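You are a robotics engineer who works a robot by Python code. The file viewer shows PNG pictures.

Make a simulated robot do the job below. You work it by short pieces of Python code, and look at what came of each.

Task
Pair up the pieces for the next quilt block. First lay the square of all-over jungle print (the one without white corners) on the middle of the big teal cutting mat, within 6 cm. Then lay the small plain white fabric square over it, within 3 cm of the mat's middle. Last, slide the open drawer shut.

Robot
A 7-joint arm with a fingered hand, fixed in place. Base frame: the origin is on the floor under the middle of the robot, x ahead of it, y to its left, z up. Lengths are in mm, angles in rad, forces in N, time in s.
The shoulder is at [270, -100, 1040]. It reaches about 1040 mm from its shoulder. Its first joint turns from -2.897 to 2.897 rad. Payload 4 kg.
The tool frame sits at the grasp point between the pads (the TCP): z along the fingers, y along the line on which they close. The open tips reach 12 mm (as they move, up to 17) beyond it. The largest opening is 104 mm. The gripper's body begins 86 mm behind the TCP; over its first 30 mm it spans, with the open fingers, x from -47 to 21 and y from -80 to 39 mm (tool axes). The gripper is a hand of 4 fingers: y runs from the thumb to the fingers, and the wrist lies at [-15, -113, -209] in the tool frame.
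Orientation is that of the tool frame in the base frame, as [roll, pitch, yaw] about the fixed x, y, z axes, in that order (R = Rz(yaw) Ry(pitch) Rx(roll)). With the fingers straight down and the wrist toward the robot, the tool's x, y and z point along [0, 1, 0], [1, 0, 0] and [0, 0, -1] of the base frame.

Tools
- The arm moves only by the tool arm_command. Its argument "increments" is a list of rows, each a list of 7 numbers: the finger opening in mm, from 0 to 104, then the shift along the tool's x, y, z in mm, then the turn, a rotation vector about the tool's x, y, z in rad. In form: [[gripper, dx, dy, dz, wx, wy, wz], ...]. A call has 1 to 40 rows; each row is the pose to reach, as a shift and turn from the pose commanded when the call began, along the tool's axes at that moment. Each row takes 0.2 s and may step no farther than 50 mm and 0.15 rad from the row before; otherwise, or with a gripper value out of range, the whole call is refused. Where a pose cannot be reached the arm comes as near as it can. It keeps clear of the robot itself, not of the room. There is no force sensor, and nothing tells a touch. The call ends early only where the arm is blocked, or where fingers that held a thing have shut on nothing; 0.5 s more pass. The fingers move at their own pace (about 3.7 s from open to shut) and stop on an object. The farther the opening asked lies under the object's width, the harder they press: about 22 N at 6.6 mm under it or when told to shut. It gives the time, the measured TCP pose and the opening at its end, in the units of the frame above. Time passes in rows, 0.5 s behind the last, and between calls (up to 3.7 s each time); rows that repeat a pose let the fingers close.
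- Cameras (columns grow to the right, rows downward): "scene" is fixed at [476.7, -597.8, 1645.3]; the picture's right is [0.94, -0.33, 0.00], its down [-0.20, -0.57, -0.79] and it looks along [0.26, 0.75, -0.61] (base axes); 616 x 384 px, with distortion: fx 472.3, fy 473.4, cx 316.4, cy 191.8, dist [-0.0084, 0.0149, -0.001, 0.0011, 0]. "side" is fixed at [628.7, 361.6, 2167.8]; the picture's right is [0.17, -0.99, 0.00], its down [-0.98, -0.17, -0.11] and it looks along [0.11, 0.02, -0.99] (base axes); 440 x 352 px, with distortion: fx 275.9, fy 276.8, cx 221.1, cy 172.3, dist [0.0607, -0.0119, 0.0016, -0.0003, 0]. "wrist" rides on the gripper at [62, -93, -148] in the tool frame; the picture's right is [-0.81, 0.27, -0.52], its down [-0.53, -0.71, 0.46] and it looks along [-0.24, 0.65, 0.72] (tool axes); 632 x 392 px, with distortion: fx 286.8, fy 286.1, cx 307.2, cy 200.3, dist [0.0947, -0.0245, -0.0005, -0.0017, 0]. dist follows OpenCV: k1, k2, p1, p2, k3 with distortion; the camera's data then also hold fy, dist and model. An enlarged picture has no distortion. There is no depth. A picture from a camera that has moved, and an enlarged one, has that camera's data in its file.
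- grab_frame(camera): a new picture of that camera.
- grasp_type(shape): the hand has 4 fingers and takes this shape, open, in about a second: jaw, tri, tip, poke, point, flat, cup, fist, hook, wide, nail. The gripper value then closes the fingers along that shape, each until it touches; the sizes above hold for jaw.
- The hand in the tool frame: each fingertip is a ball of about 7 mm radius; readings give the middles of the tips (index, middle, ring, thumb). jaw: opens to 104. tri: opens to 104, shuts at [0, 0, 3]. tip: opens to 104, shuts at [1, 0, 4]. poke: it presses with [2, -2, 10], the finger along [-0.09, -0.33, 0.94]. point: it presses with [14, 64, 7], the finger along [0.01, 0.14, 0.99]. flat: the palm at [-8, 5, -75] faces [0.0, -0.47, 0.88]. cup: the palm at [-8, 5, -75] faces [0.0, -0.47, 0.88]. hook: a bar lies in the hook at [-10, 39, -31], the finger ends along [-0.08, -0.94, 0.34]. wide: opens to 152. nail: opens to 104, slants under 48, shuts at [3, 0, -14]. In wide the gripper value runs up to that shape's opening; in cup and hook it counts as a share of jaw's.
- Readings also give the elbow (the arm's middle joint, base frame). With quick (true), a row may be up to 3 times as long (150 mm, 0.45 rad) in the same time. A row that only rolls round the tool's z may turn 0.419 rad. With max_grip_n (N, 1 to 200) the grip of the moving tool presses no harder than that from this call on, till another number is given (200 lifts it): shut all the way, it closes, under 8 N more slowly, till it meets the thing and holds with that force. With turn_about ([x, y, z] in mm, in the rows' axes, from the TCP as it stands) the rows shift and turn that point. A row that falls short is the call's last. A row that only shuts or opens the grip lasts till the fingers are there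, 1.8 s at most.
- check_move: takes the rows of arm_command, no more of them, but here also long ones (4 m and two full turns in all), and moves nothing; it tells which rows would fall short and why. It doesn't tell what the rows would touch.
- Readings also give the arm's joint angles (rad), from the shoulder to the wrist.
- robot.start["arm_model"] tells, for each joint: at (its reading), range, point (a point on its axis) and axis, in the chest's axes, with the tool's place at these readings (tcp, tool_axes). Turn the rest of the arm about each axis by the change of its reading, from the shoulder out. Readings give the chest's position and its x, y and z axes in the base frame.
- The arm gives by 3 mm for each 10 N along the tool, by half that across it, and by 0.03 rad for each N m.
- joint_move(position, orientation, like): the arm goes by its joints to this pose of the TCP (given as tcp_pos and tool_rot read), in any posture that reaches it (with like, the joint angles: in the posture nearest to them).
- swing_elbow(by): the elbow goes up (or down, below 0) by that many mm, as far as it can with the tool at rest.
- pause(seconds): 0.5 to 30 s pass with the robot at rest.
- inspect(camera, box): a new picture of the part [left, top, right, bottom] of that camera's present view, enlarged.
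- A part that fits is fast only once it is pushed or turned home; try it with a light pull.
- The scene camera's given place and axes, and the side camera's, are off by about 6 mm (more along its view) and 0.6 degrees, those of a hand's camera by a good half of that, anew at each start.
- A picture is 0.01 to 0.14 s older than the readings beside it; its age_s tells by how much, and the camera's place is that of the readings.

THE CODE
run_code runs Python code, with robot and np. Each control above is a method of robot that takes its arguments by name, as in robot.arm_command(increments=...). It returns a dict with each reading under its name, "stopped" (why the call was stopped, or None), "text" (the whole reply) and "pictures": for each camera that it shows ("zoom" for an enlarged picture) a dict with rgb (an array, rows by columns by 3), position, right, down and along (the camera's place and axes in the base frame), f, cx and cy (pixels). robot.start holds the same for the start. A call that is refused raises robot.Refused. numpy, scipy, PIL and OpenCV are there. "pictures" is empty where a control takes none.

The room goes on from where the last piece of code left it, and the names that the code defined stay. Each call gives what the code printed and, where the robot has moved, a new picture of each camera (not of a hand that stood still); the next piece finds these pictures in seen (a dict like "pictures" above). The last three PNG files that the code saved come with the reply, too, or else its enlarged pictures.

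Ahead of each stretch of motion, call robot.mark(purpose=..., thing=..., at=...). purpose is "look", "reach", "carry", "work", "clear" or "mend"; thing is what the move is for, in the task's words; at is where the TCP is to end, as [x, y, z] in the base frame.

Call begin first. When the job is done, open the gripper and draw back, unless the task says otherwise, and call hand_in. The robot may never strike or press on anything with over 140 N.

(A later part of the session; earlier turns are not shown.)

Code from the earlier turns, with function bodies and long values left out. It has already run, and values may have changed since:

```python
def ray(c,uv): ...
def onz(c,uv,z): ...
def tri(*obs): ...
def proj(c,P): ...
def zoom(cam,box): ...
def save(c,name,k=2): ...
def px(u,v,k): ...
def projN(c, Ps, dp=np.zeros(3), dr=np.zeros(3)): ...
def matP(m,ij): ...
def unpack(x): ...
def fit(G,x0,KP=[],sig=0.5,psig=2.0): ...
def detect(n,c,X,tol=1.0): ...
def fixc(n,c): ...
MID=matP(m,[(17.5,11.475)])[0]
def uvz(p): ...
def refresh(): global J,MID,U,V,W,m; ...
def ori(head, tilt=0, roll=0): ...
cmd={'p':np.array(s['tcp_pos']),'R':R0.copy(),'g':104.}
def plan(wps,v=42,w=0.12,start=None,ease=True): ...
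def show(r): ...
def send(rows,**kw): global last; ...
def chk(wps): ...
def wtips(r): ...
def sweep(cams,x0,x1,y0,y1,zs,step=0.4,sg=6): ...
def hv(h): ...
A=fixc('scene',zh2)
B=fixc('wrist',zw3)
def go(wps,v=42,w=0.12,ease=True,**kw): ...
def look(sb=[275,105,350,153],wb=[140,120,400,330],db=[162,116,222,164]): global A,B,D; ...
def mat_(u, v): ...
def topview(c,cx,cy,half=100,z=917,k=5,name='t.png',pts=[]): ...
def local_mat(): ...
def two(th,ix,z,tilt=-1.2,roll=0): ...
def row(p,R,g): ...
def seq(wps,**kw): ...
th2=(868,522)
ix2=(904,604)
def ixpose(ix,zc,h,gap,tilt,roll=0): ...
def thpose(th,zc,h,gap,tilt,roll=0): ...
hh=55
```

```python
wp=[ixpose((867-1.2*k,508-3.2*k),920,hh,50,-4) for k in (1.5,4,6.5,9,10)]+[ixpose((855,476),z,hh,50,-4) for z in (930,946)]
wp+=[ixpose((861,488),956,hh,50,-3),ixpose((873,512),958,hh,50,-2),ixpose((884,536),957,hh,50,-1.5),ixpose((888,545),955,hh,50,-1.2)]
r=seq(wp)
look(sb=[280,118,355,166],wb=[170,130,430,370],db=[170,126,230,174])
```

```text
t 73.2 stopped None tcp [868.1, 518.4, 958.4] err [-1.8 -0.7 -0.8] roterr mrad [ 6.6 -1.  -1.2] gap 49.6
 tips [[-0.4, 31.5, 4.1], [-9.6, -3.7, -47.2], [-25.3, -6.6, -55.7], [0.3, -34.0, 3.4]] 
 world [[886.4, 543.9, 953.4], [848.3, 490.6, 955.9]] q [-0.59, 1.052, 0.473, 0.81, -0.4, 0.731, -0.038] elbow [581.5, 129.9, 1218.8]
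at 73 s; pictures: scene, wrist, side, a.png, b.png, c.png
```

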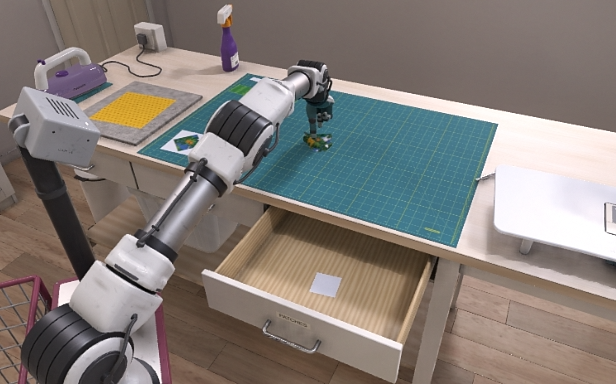

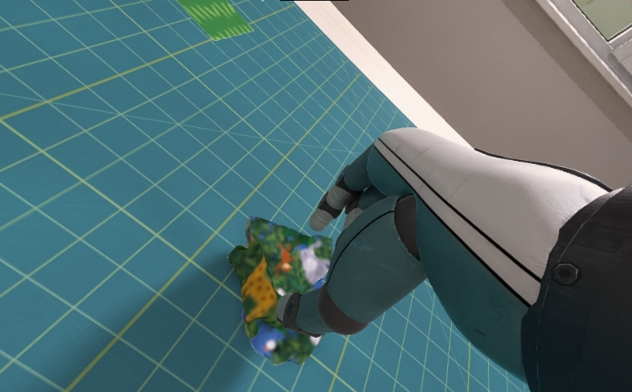

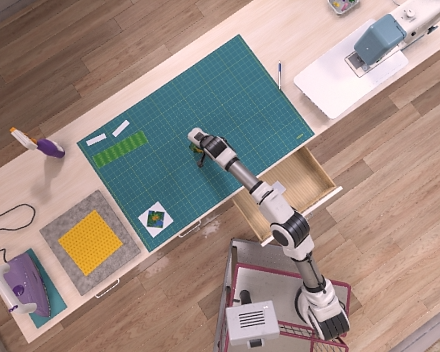

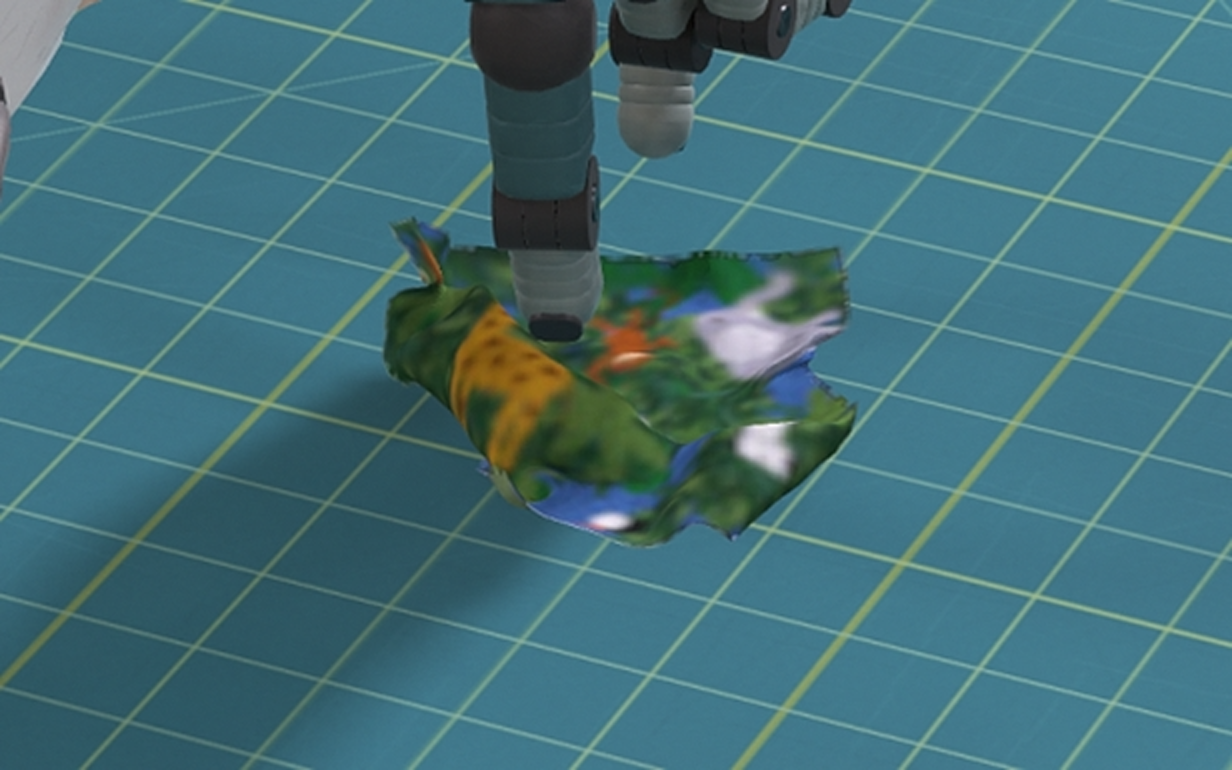

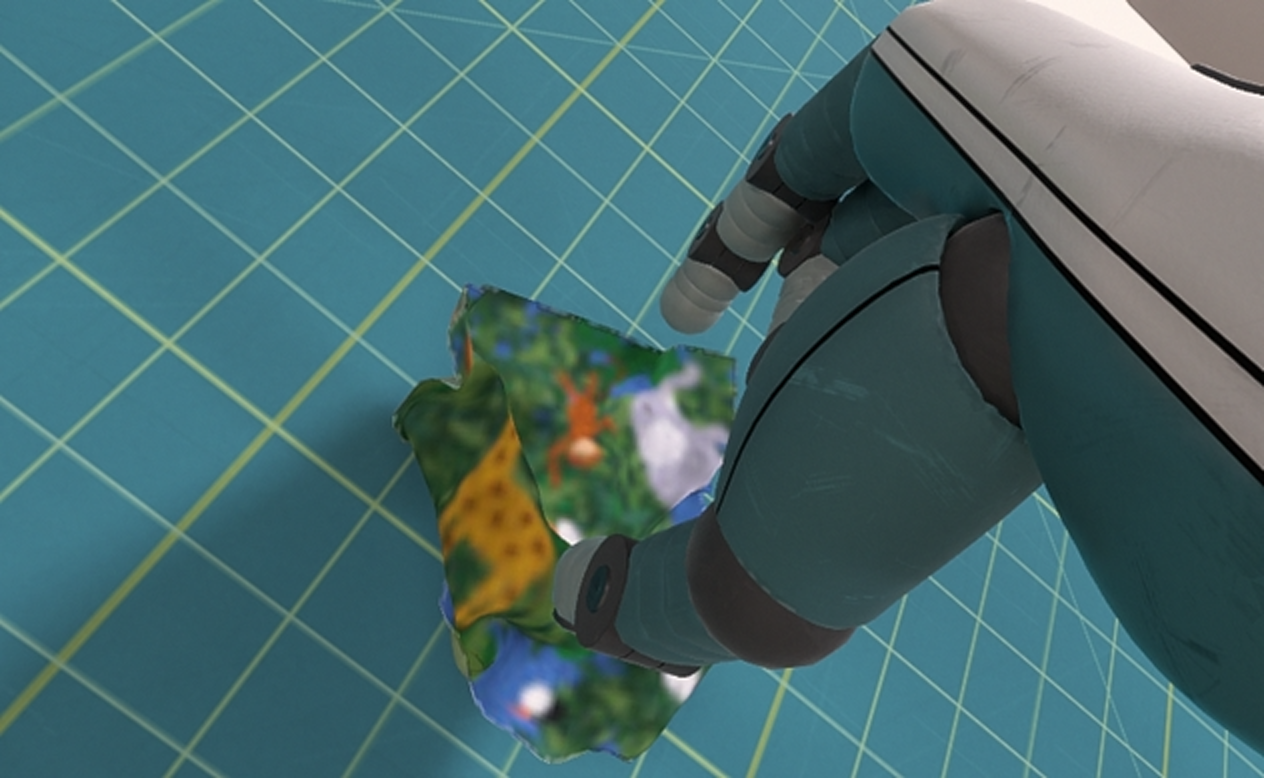

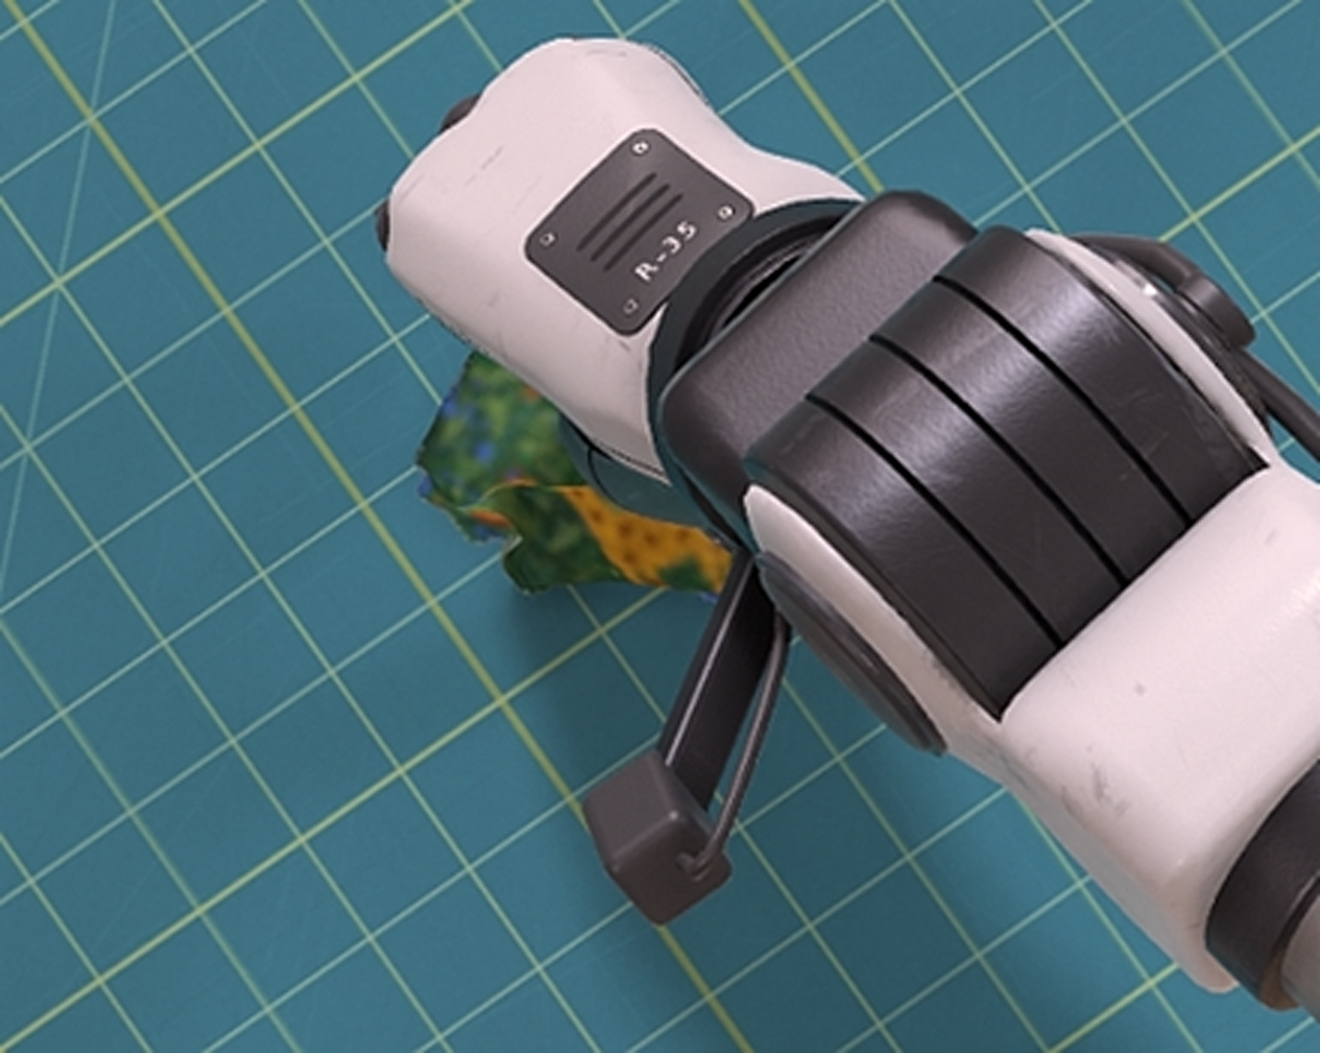

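```python
def wfix():
    # wrist picture B tied to the mat's grid
    global B,LOC
    n,LOC=local_mat();B=dict(B);B['position']=B['position']-LOC;print('mat as the wrist sees it, offset',LOC)
wfix()
for n,a,b in [('toucan2',(608,521),(536,699)),('j3',(733,540),(632,761)),('j2',(839,249),(736,357)),('monkey',(630,355),(583,452)),('eleph',(745,340),(668,445)),('green',(535,490),(483,645)),('hindfoot',(500,465),(462,620)),('j1',(392,227),(466,287)),('edge',(528,506),(470,682))]:
    print(n,*tri((A,px(*a,2)),(B,px(*b,2))))
topview(B,875,520,half=80,k=6,name='t.png',pts=[MID]);topview(A,875,520,half=80,k=6,name='t2.png')
```

```text
mat as the wrist sees it, offset [ 0.7  2.5 -0.6]
toucan2 [853.4 473.3 917.1] [0.0, 0.0]
j3 [871.3 457.4 918.7] [0.1, 0.1]
j2 [923.3 539.8 921.7] [0.3, 0.3]
monkey [874.3 520.5 919.7] [0.5, 0.5]
eleph [897.2 519.6 919.1] [0.4, 0.4]
green [843.7 485.4 918.5] [0.2, 0.2]
hindfoot [838.9 490.6 921.7] [0.2, 0.2]
j1 [842.2 554.3 936. ] [2.0, 2.0]
edge [840.  479.4 919.3] [0.5, 0.5]
at 73 s; pictures: t.png, t2.png
```

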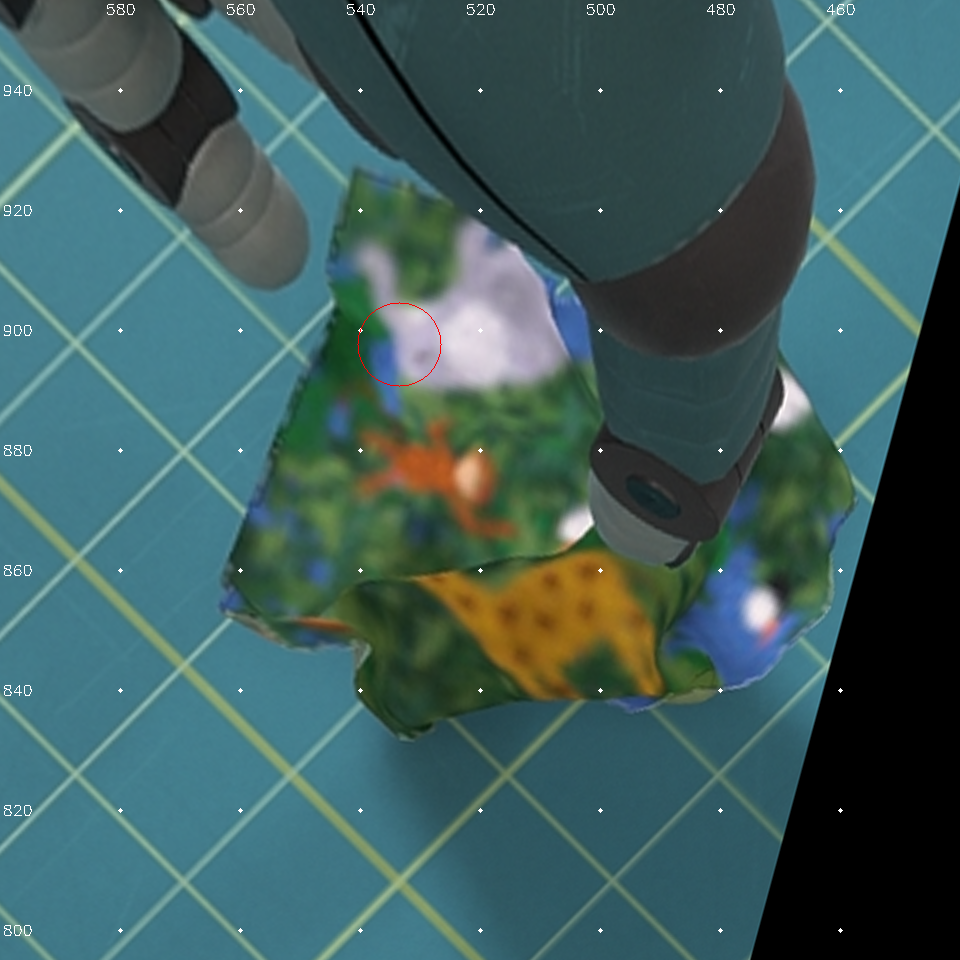

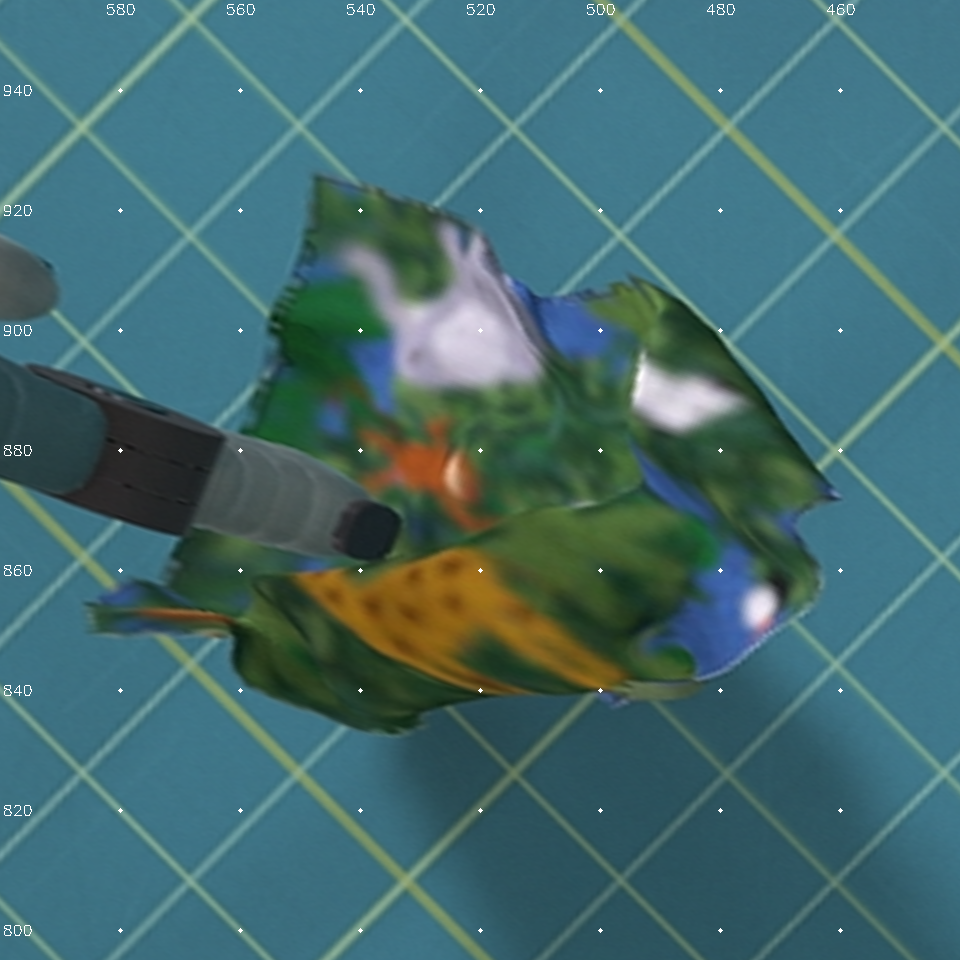

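```python
hh=54;th=np.array([851.5,487.5])
robot.mark(purpose='mend',thing='square of all-over jungle print',at=thpose(th,924,hh,82,-1)[0].round(1).tolist())
r=seq([thpose(th-hv(hh)[:2]*d,z,hh,50,-1.0) for d,z in ((3,944),(2,933),(0,926),(0,920.5))])
look(sb=[280,118,355,166],wb=[170,130,430,370],db=[170,126,230,174])
```

```text
t 74.4 stopped None tcp [870.7, 515.3, 928.4] err [0.1 1.5 5.3] roterr mrad [-8.9 -0.  -0.7] gap 49.2
 tips [[-0.7, 30.5, 2.7], [-9.6, -3.7, -47.2], [-25.3, -6.6, -55.7], [0.3, -34.0, 3.4]] 
 world [[889.2, 539.6, 925.4], [850.5, 487.9, 925.3]] q [-0.578, 1.056, 0.45, 0.89, -0.405, 0.632, -0.007] elbow [583.7, 125.4, 1215.2]
at 74 s; pictures: scene, wrist, side, a.png, b.png, c.png
```

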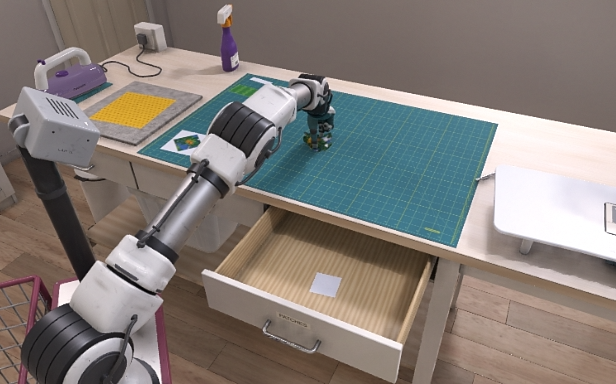

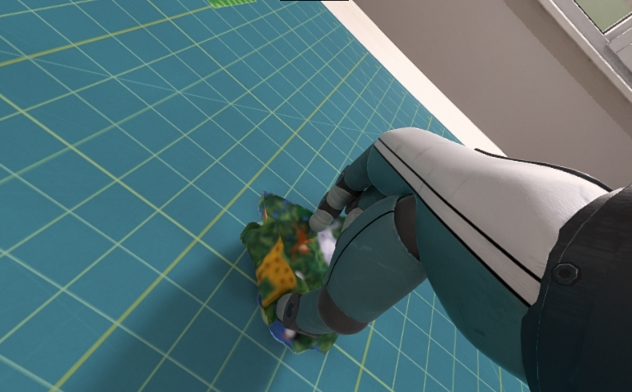

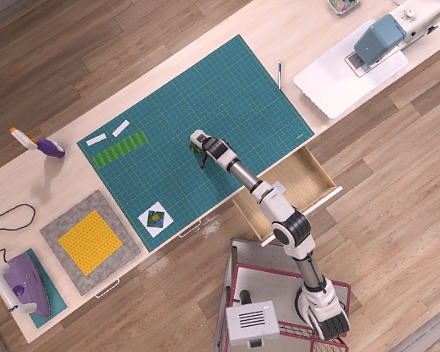

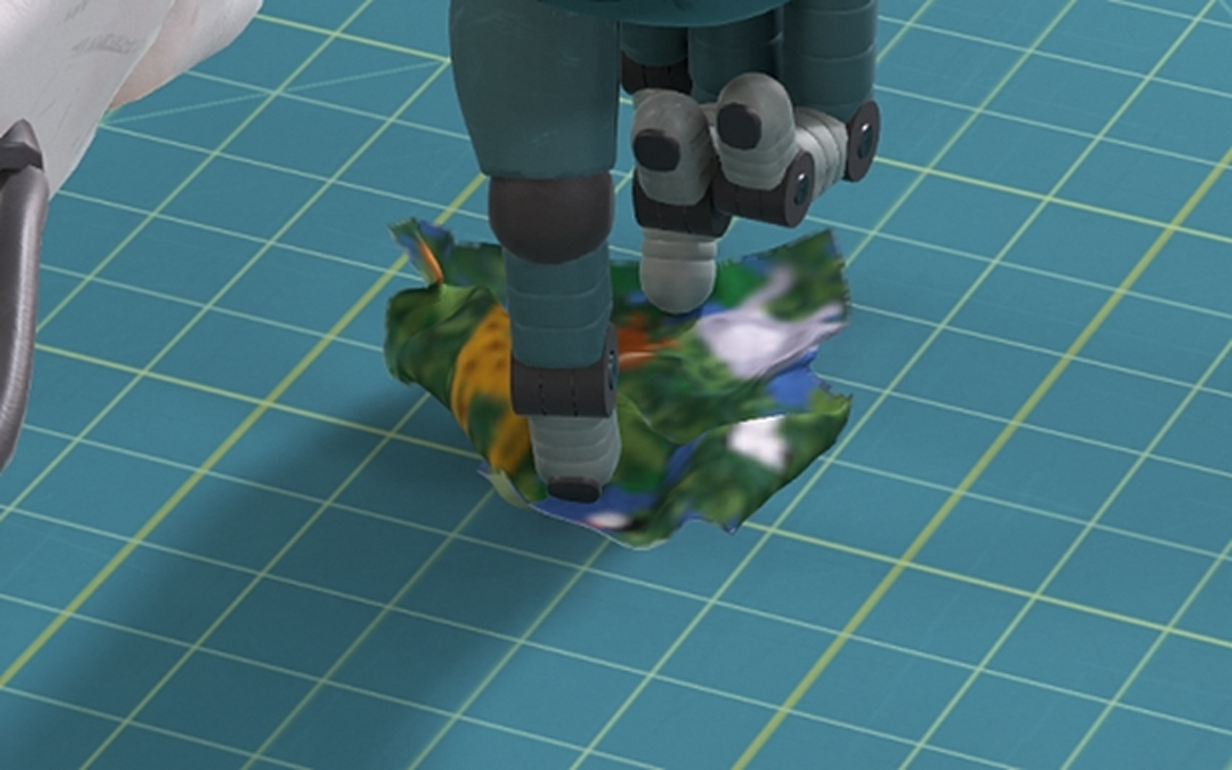

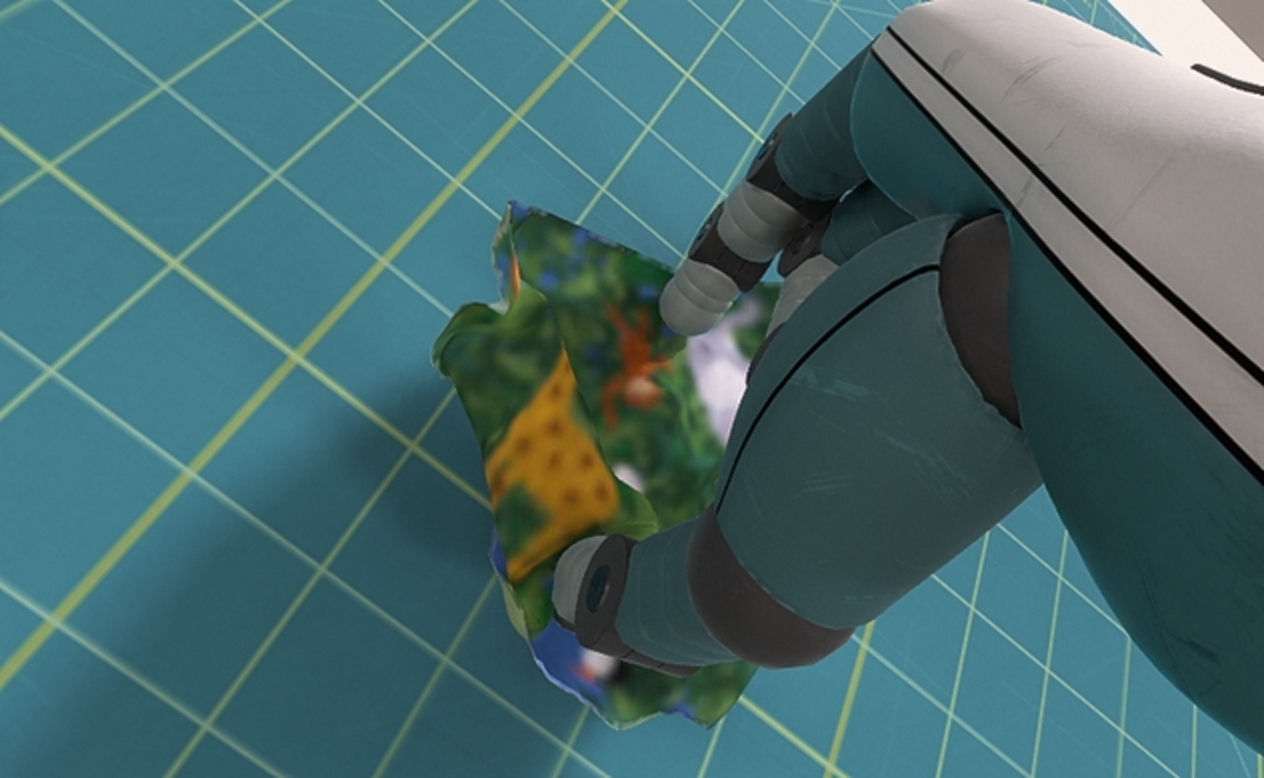

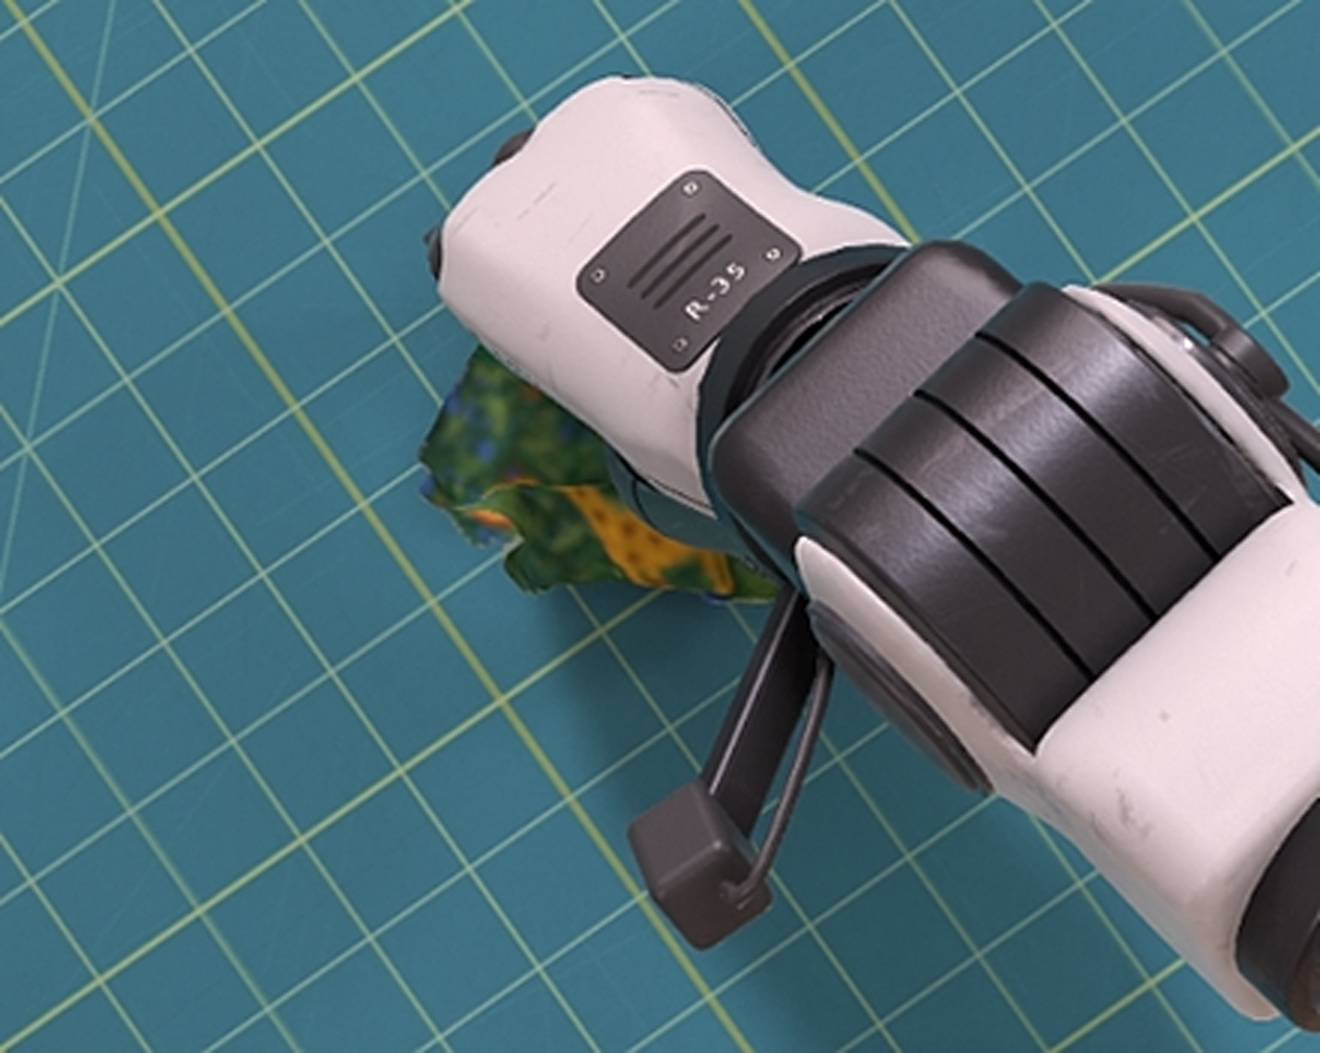

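```python
r=seq([thpose(th,920.5-.08*k,hh,50+3.6*k,-1.0+0.03*k) for k in range(1,10)])
look(sb=[280,115,355,163],wb=[170,130,430,390],db=[170,122,230,170])
```

```text
t 76.7 stopped None tcp [879.7, 525.7, 927.6] err [-0.4 -1.2  5.2] roterr mrad [-4.1  2.  -1.7] gap 82.8
 tips [[-0.9, 50.5, 3.6], [-9.6, -3.7, -47.2], [-25.3, -6.6, -55.7], [-0.7, -49.3, 3.4]] 
 world [[910.0, 566.1, 923.6], [851.3, 485.3, 924.6]] q [-0.602, 1.11, 0.456, 0.775, -0.403, 0.684, -0.026] elbow [588.5, 140.5, 1197.7]
at 77 s; pictures: scene, wrist, side, a.png, b.png, c.png
```

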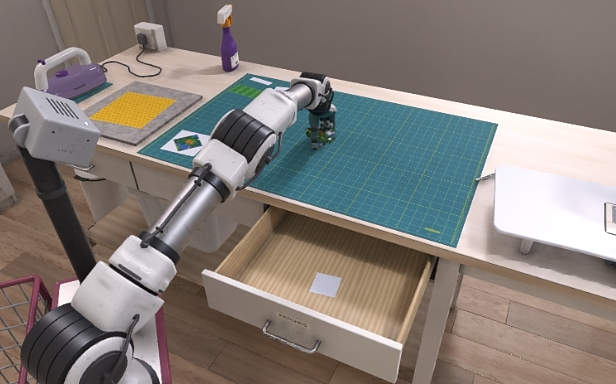

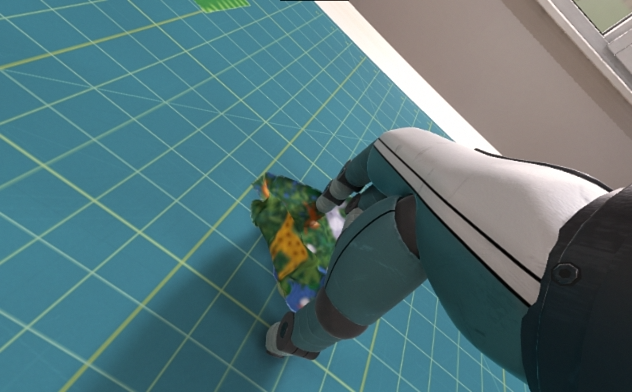

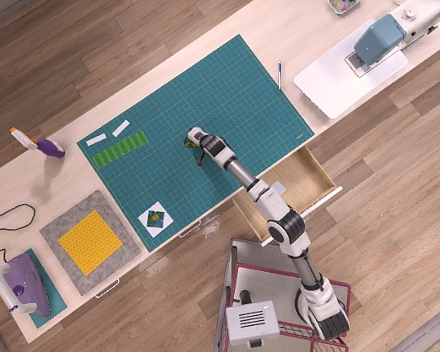

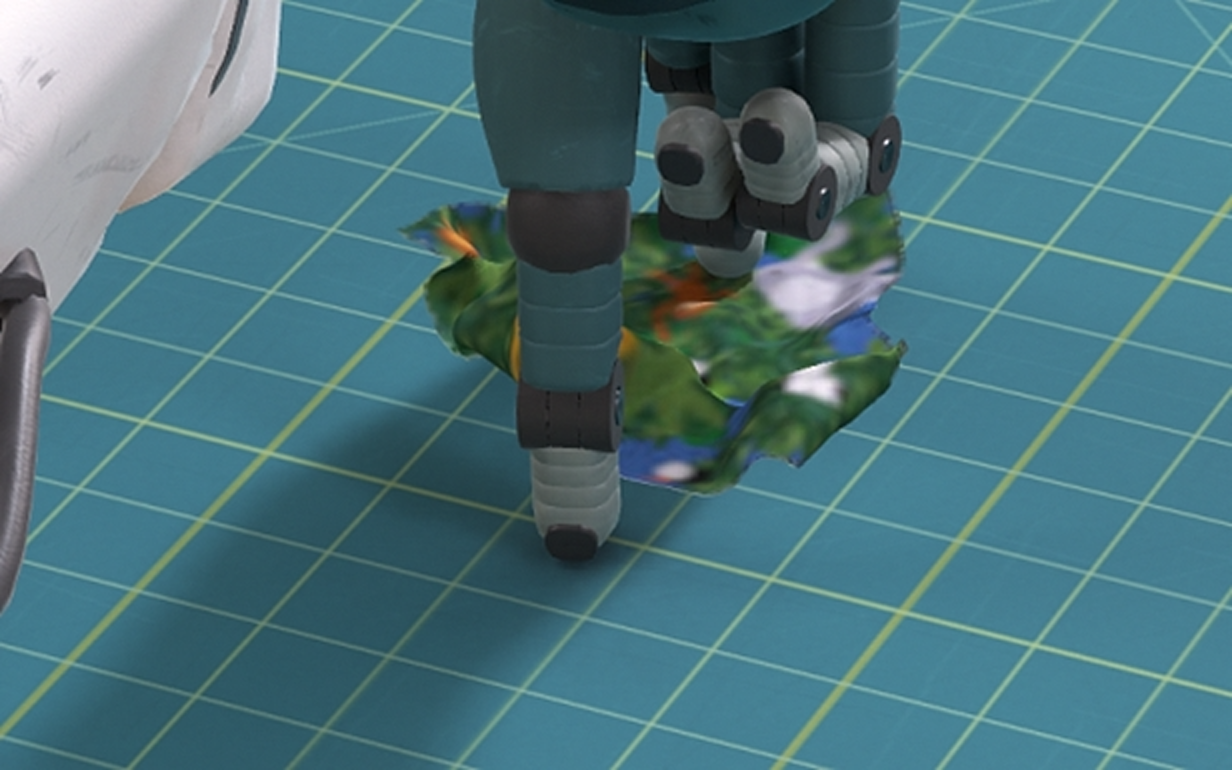

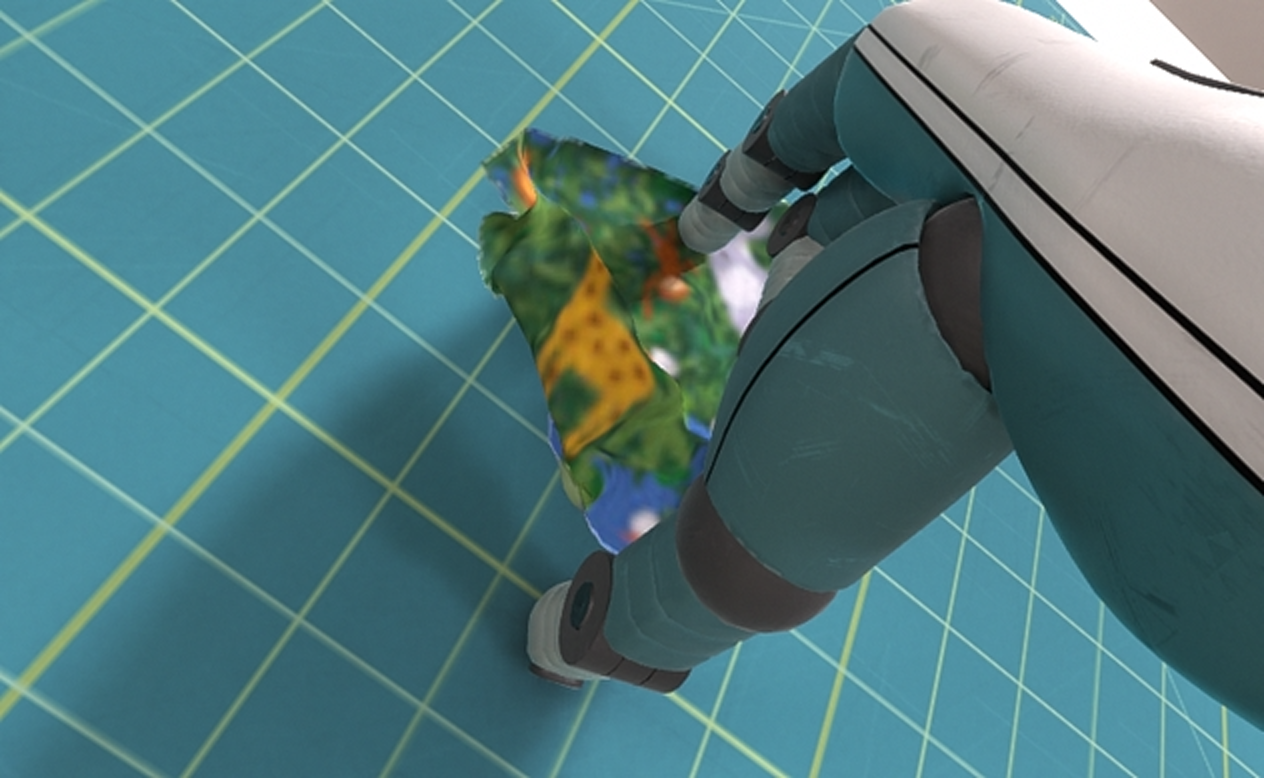

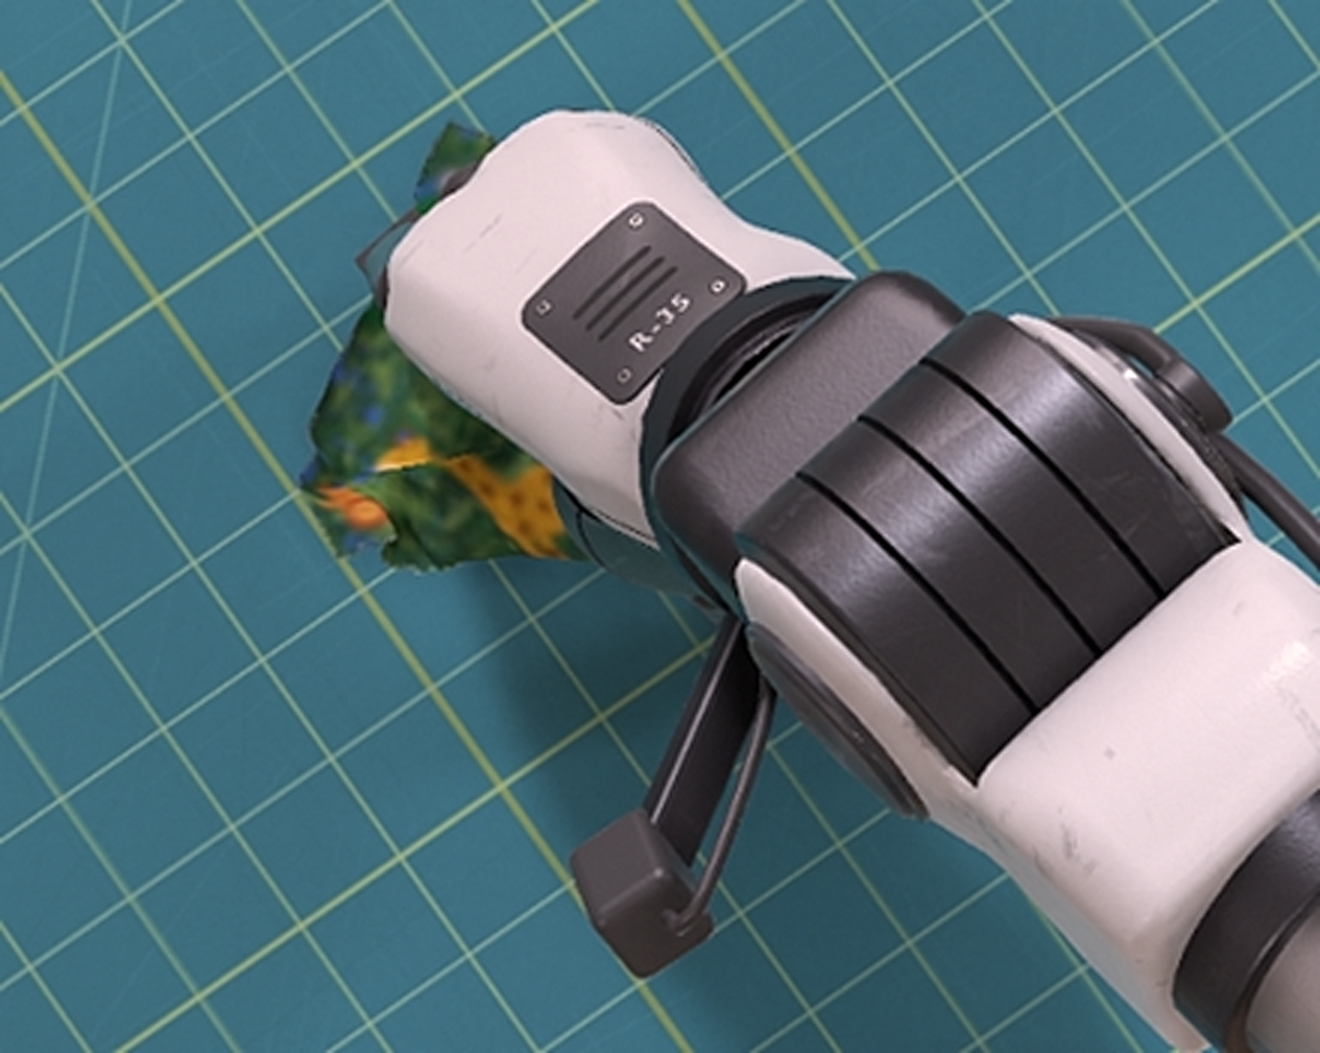

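```python
wfix()
for n,a,b in [('toucan2',(673,469),(643,521)),('monkey',(702,308),(673,289)),('j1',(400,230),(481,165))]:
    print(n,*tri((A,px(*a,2)),(B,px(*b,2))))
topview(B,890,540,half=80,k=6,name='t.png',pts=[MID]);topview(A,890,540,half=80,k=6,name='t2.png')
b2=zoom('wrist',[235,285,345,375]);save(b2,'b.png',2)
```

```text
mat as the wrist sees it, offset [ 0.4  2.  -2.2]
toucan2 [875.6 500.6 917.2] [0.2, 0.2]
monkey [899.5 550.5 917.7] [0.6, 0.6]
j1 [847.9 573.4 932.8] [0.2, 0.2]
at 77 s; pictures: t.png, t2.png, b.png
```

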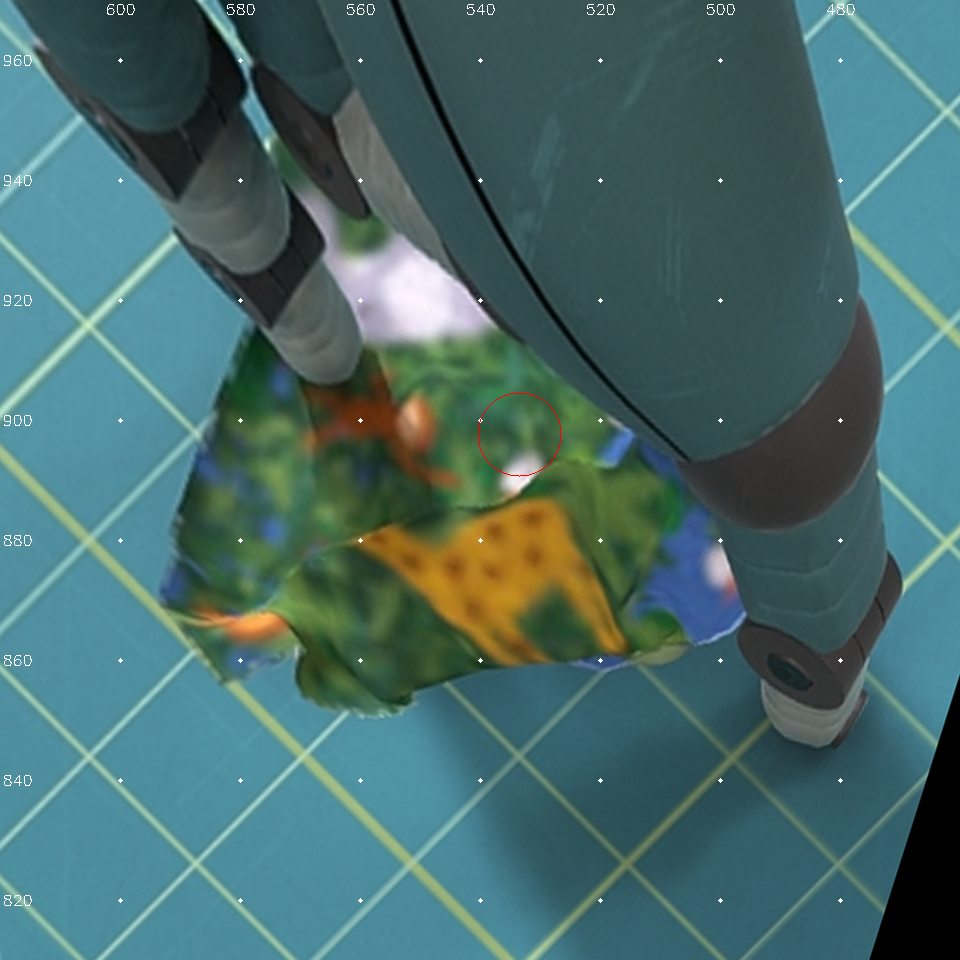

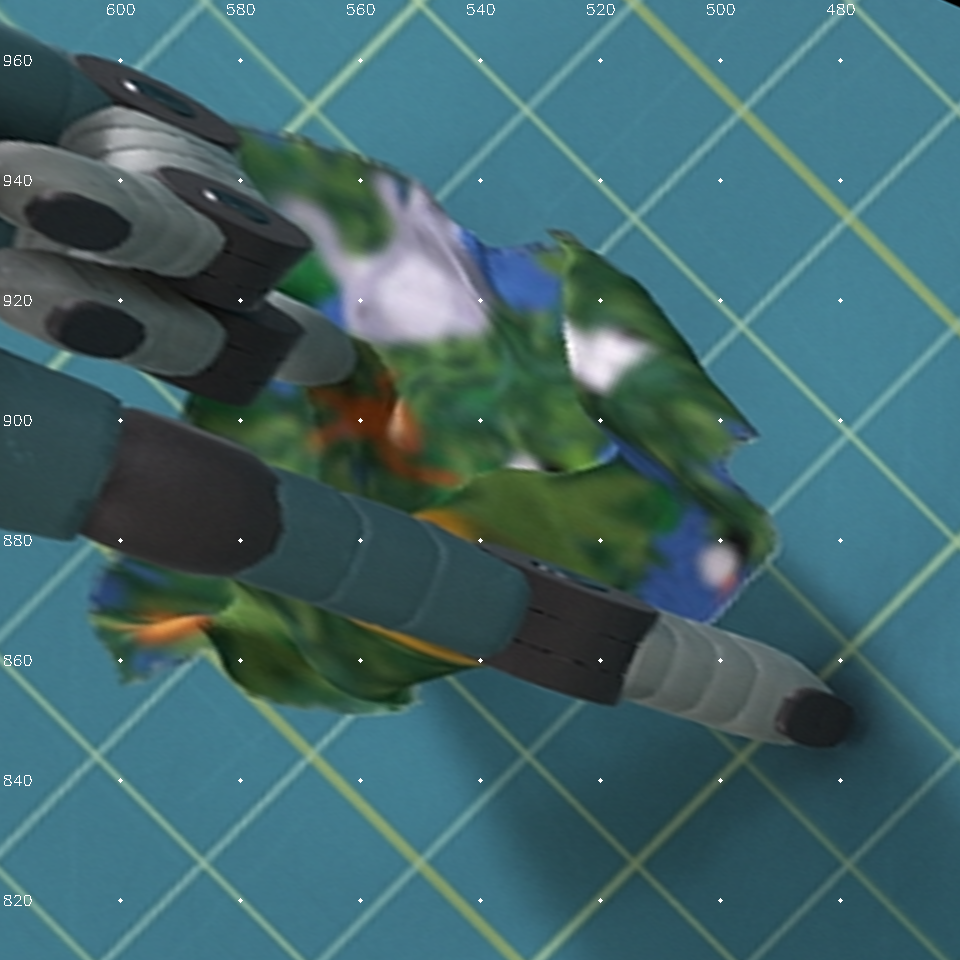

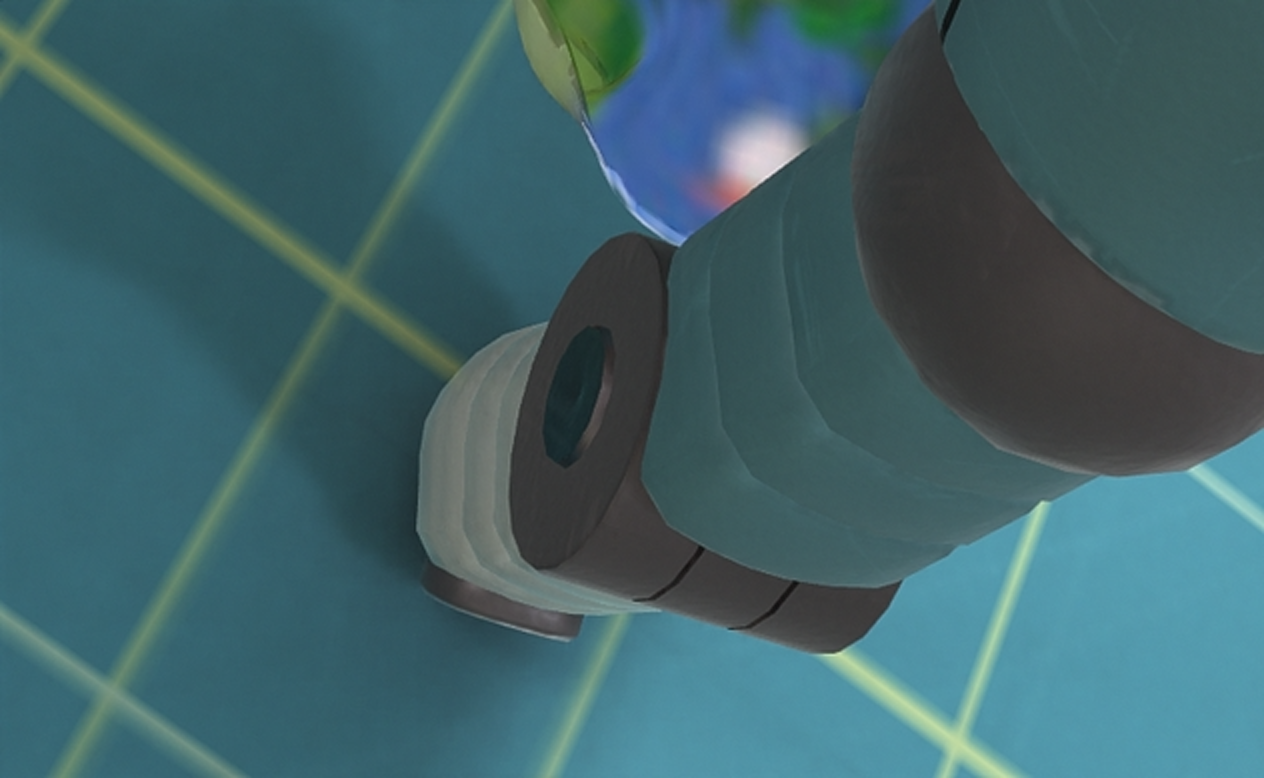

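```python
hh=64;th=np.array([868.,513.])
robot.mark(purpose='mend',thing='square of all-over jungle print',at=thpose(th,924,hh,86,0.8)[0].round(1).tolist())
chk([thpose(th,919,hh,88,0.6)])
r=go([(cmd['p']+[0,0,24],cmd['R'],cmd['g']),thpose(th,948,hh,54,1.0)],v=20)
look(sb=[280,115,355,163],wb=[170,130,430,390],db=[170,122,230,170])
r=seq([thpose(th,z,hh,54,1.0) for z in (938,929,923,919)])
look(sb=[280,115,355,163],wb=[170,130,430,390],db=[170,122,230,170])
```

```text
every row is in reach
fingertips at the last pose, as now bent (base frame): [[913.0, 604.0, 921.0], [896.0, 551.0, 971.0], [909.0, 541.0, 980.0], [868.0, 515.0, 921.0]]
t 79.2 stopped None tcp [882.6, 543.6, 953.1] err [-0.5 -0.4  1.3] roterr mrad [4.9 2.  1.8] gap 50.6
 tips [[0.8, 32.6, 3.4], [-9.1, -3.9, -47.7], [-25.3, -6.6, -55.7], [0.3, -32.9, 2.9]] 
 world [[896.2, 573.3, 950.1], [867.9, 514.2, 949.8]] q [-0.606, 1.194, 0.581, 0.553, -0.358, 0.838, -0.295] elbow [592.5, 148.3, 1162.1]
t 80.5 stopped None tcp [881.9, 544.1, 928.4] err [-1.2  0.1  5.6] roterr mrad [5.9 3.  1.9] gap 52.4
 tips [[-0.2, 33.3, 4.1], [-9.3, -4.2, -46.9], [-25.4, -6.4, -54.5], [-0.1, -33.9, 2.9]] 
 world [[896.7, 574.0, 924.7], [867.1, 513.7, 925.1]] q [-0.599, 1.208, 0.572, 0.593, -0.358, 0.787, -0.29] elbow [596.3, 147.2, 1159.5]
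at 80 s; pictures: scene, wrist, side, a.png, b.png, c.png
```

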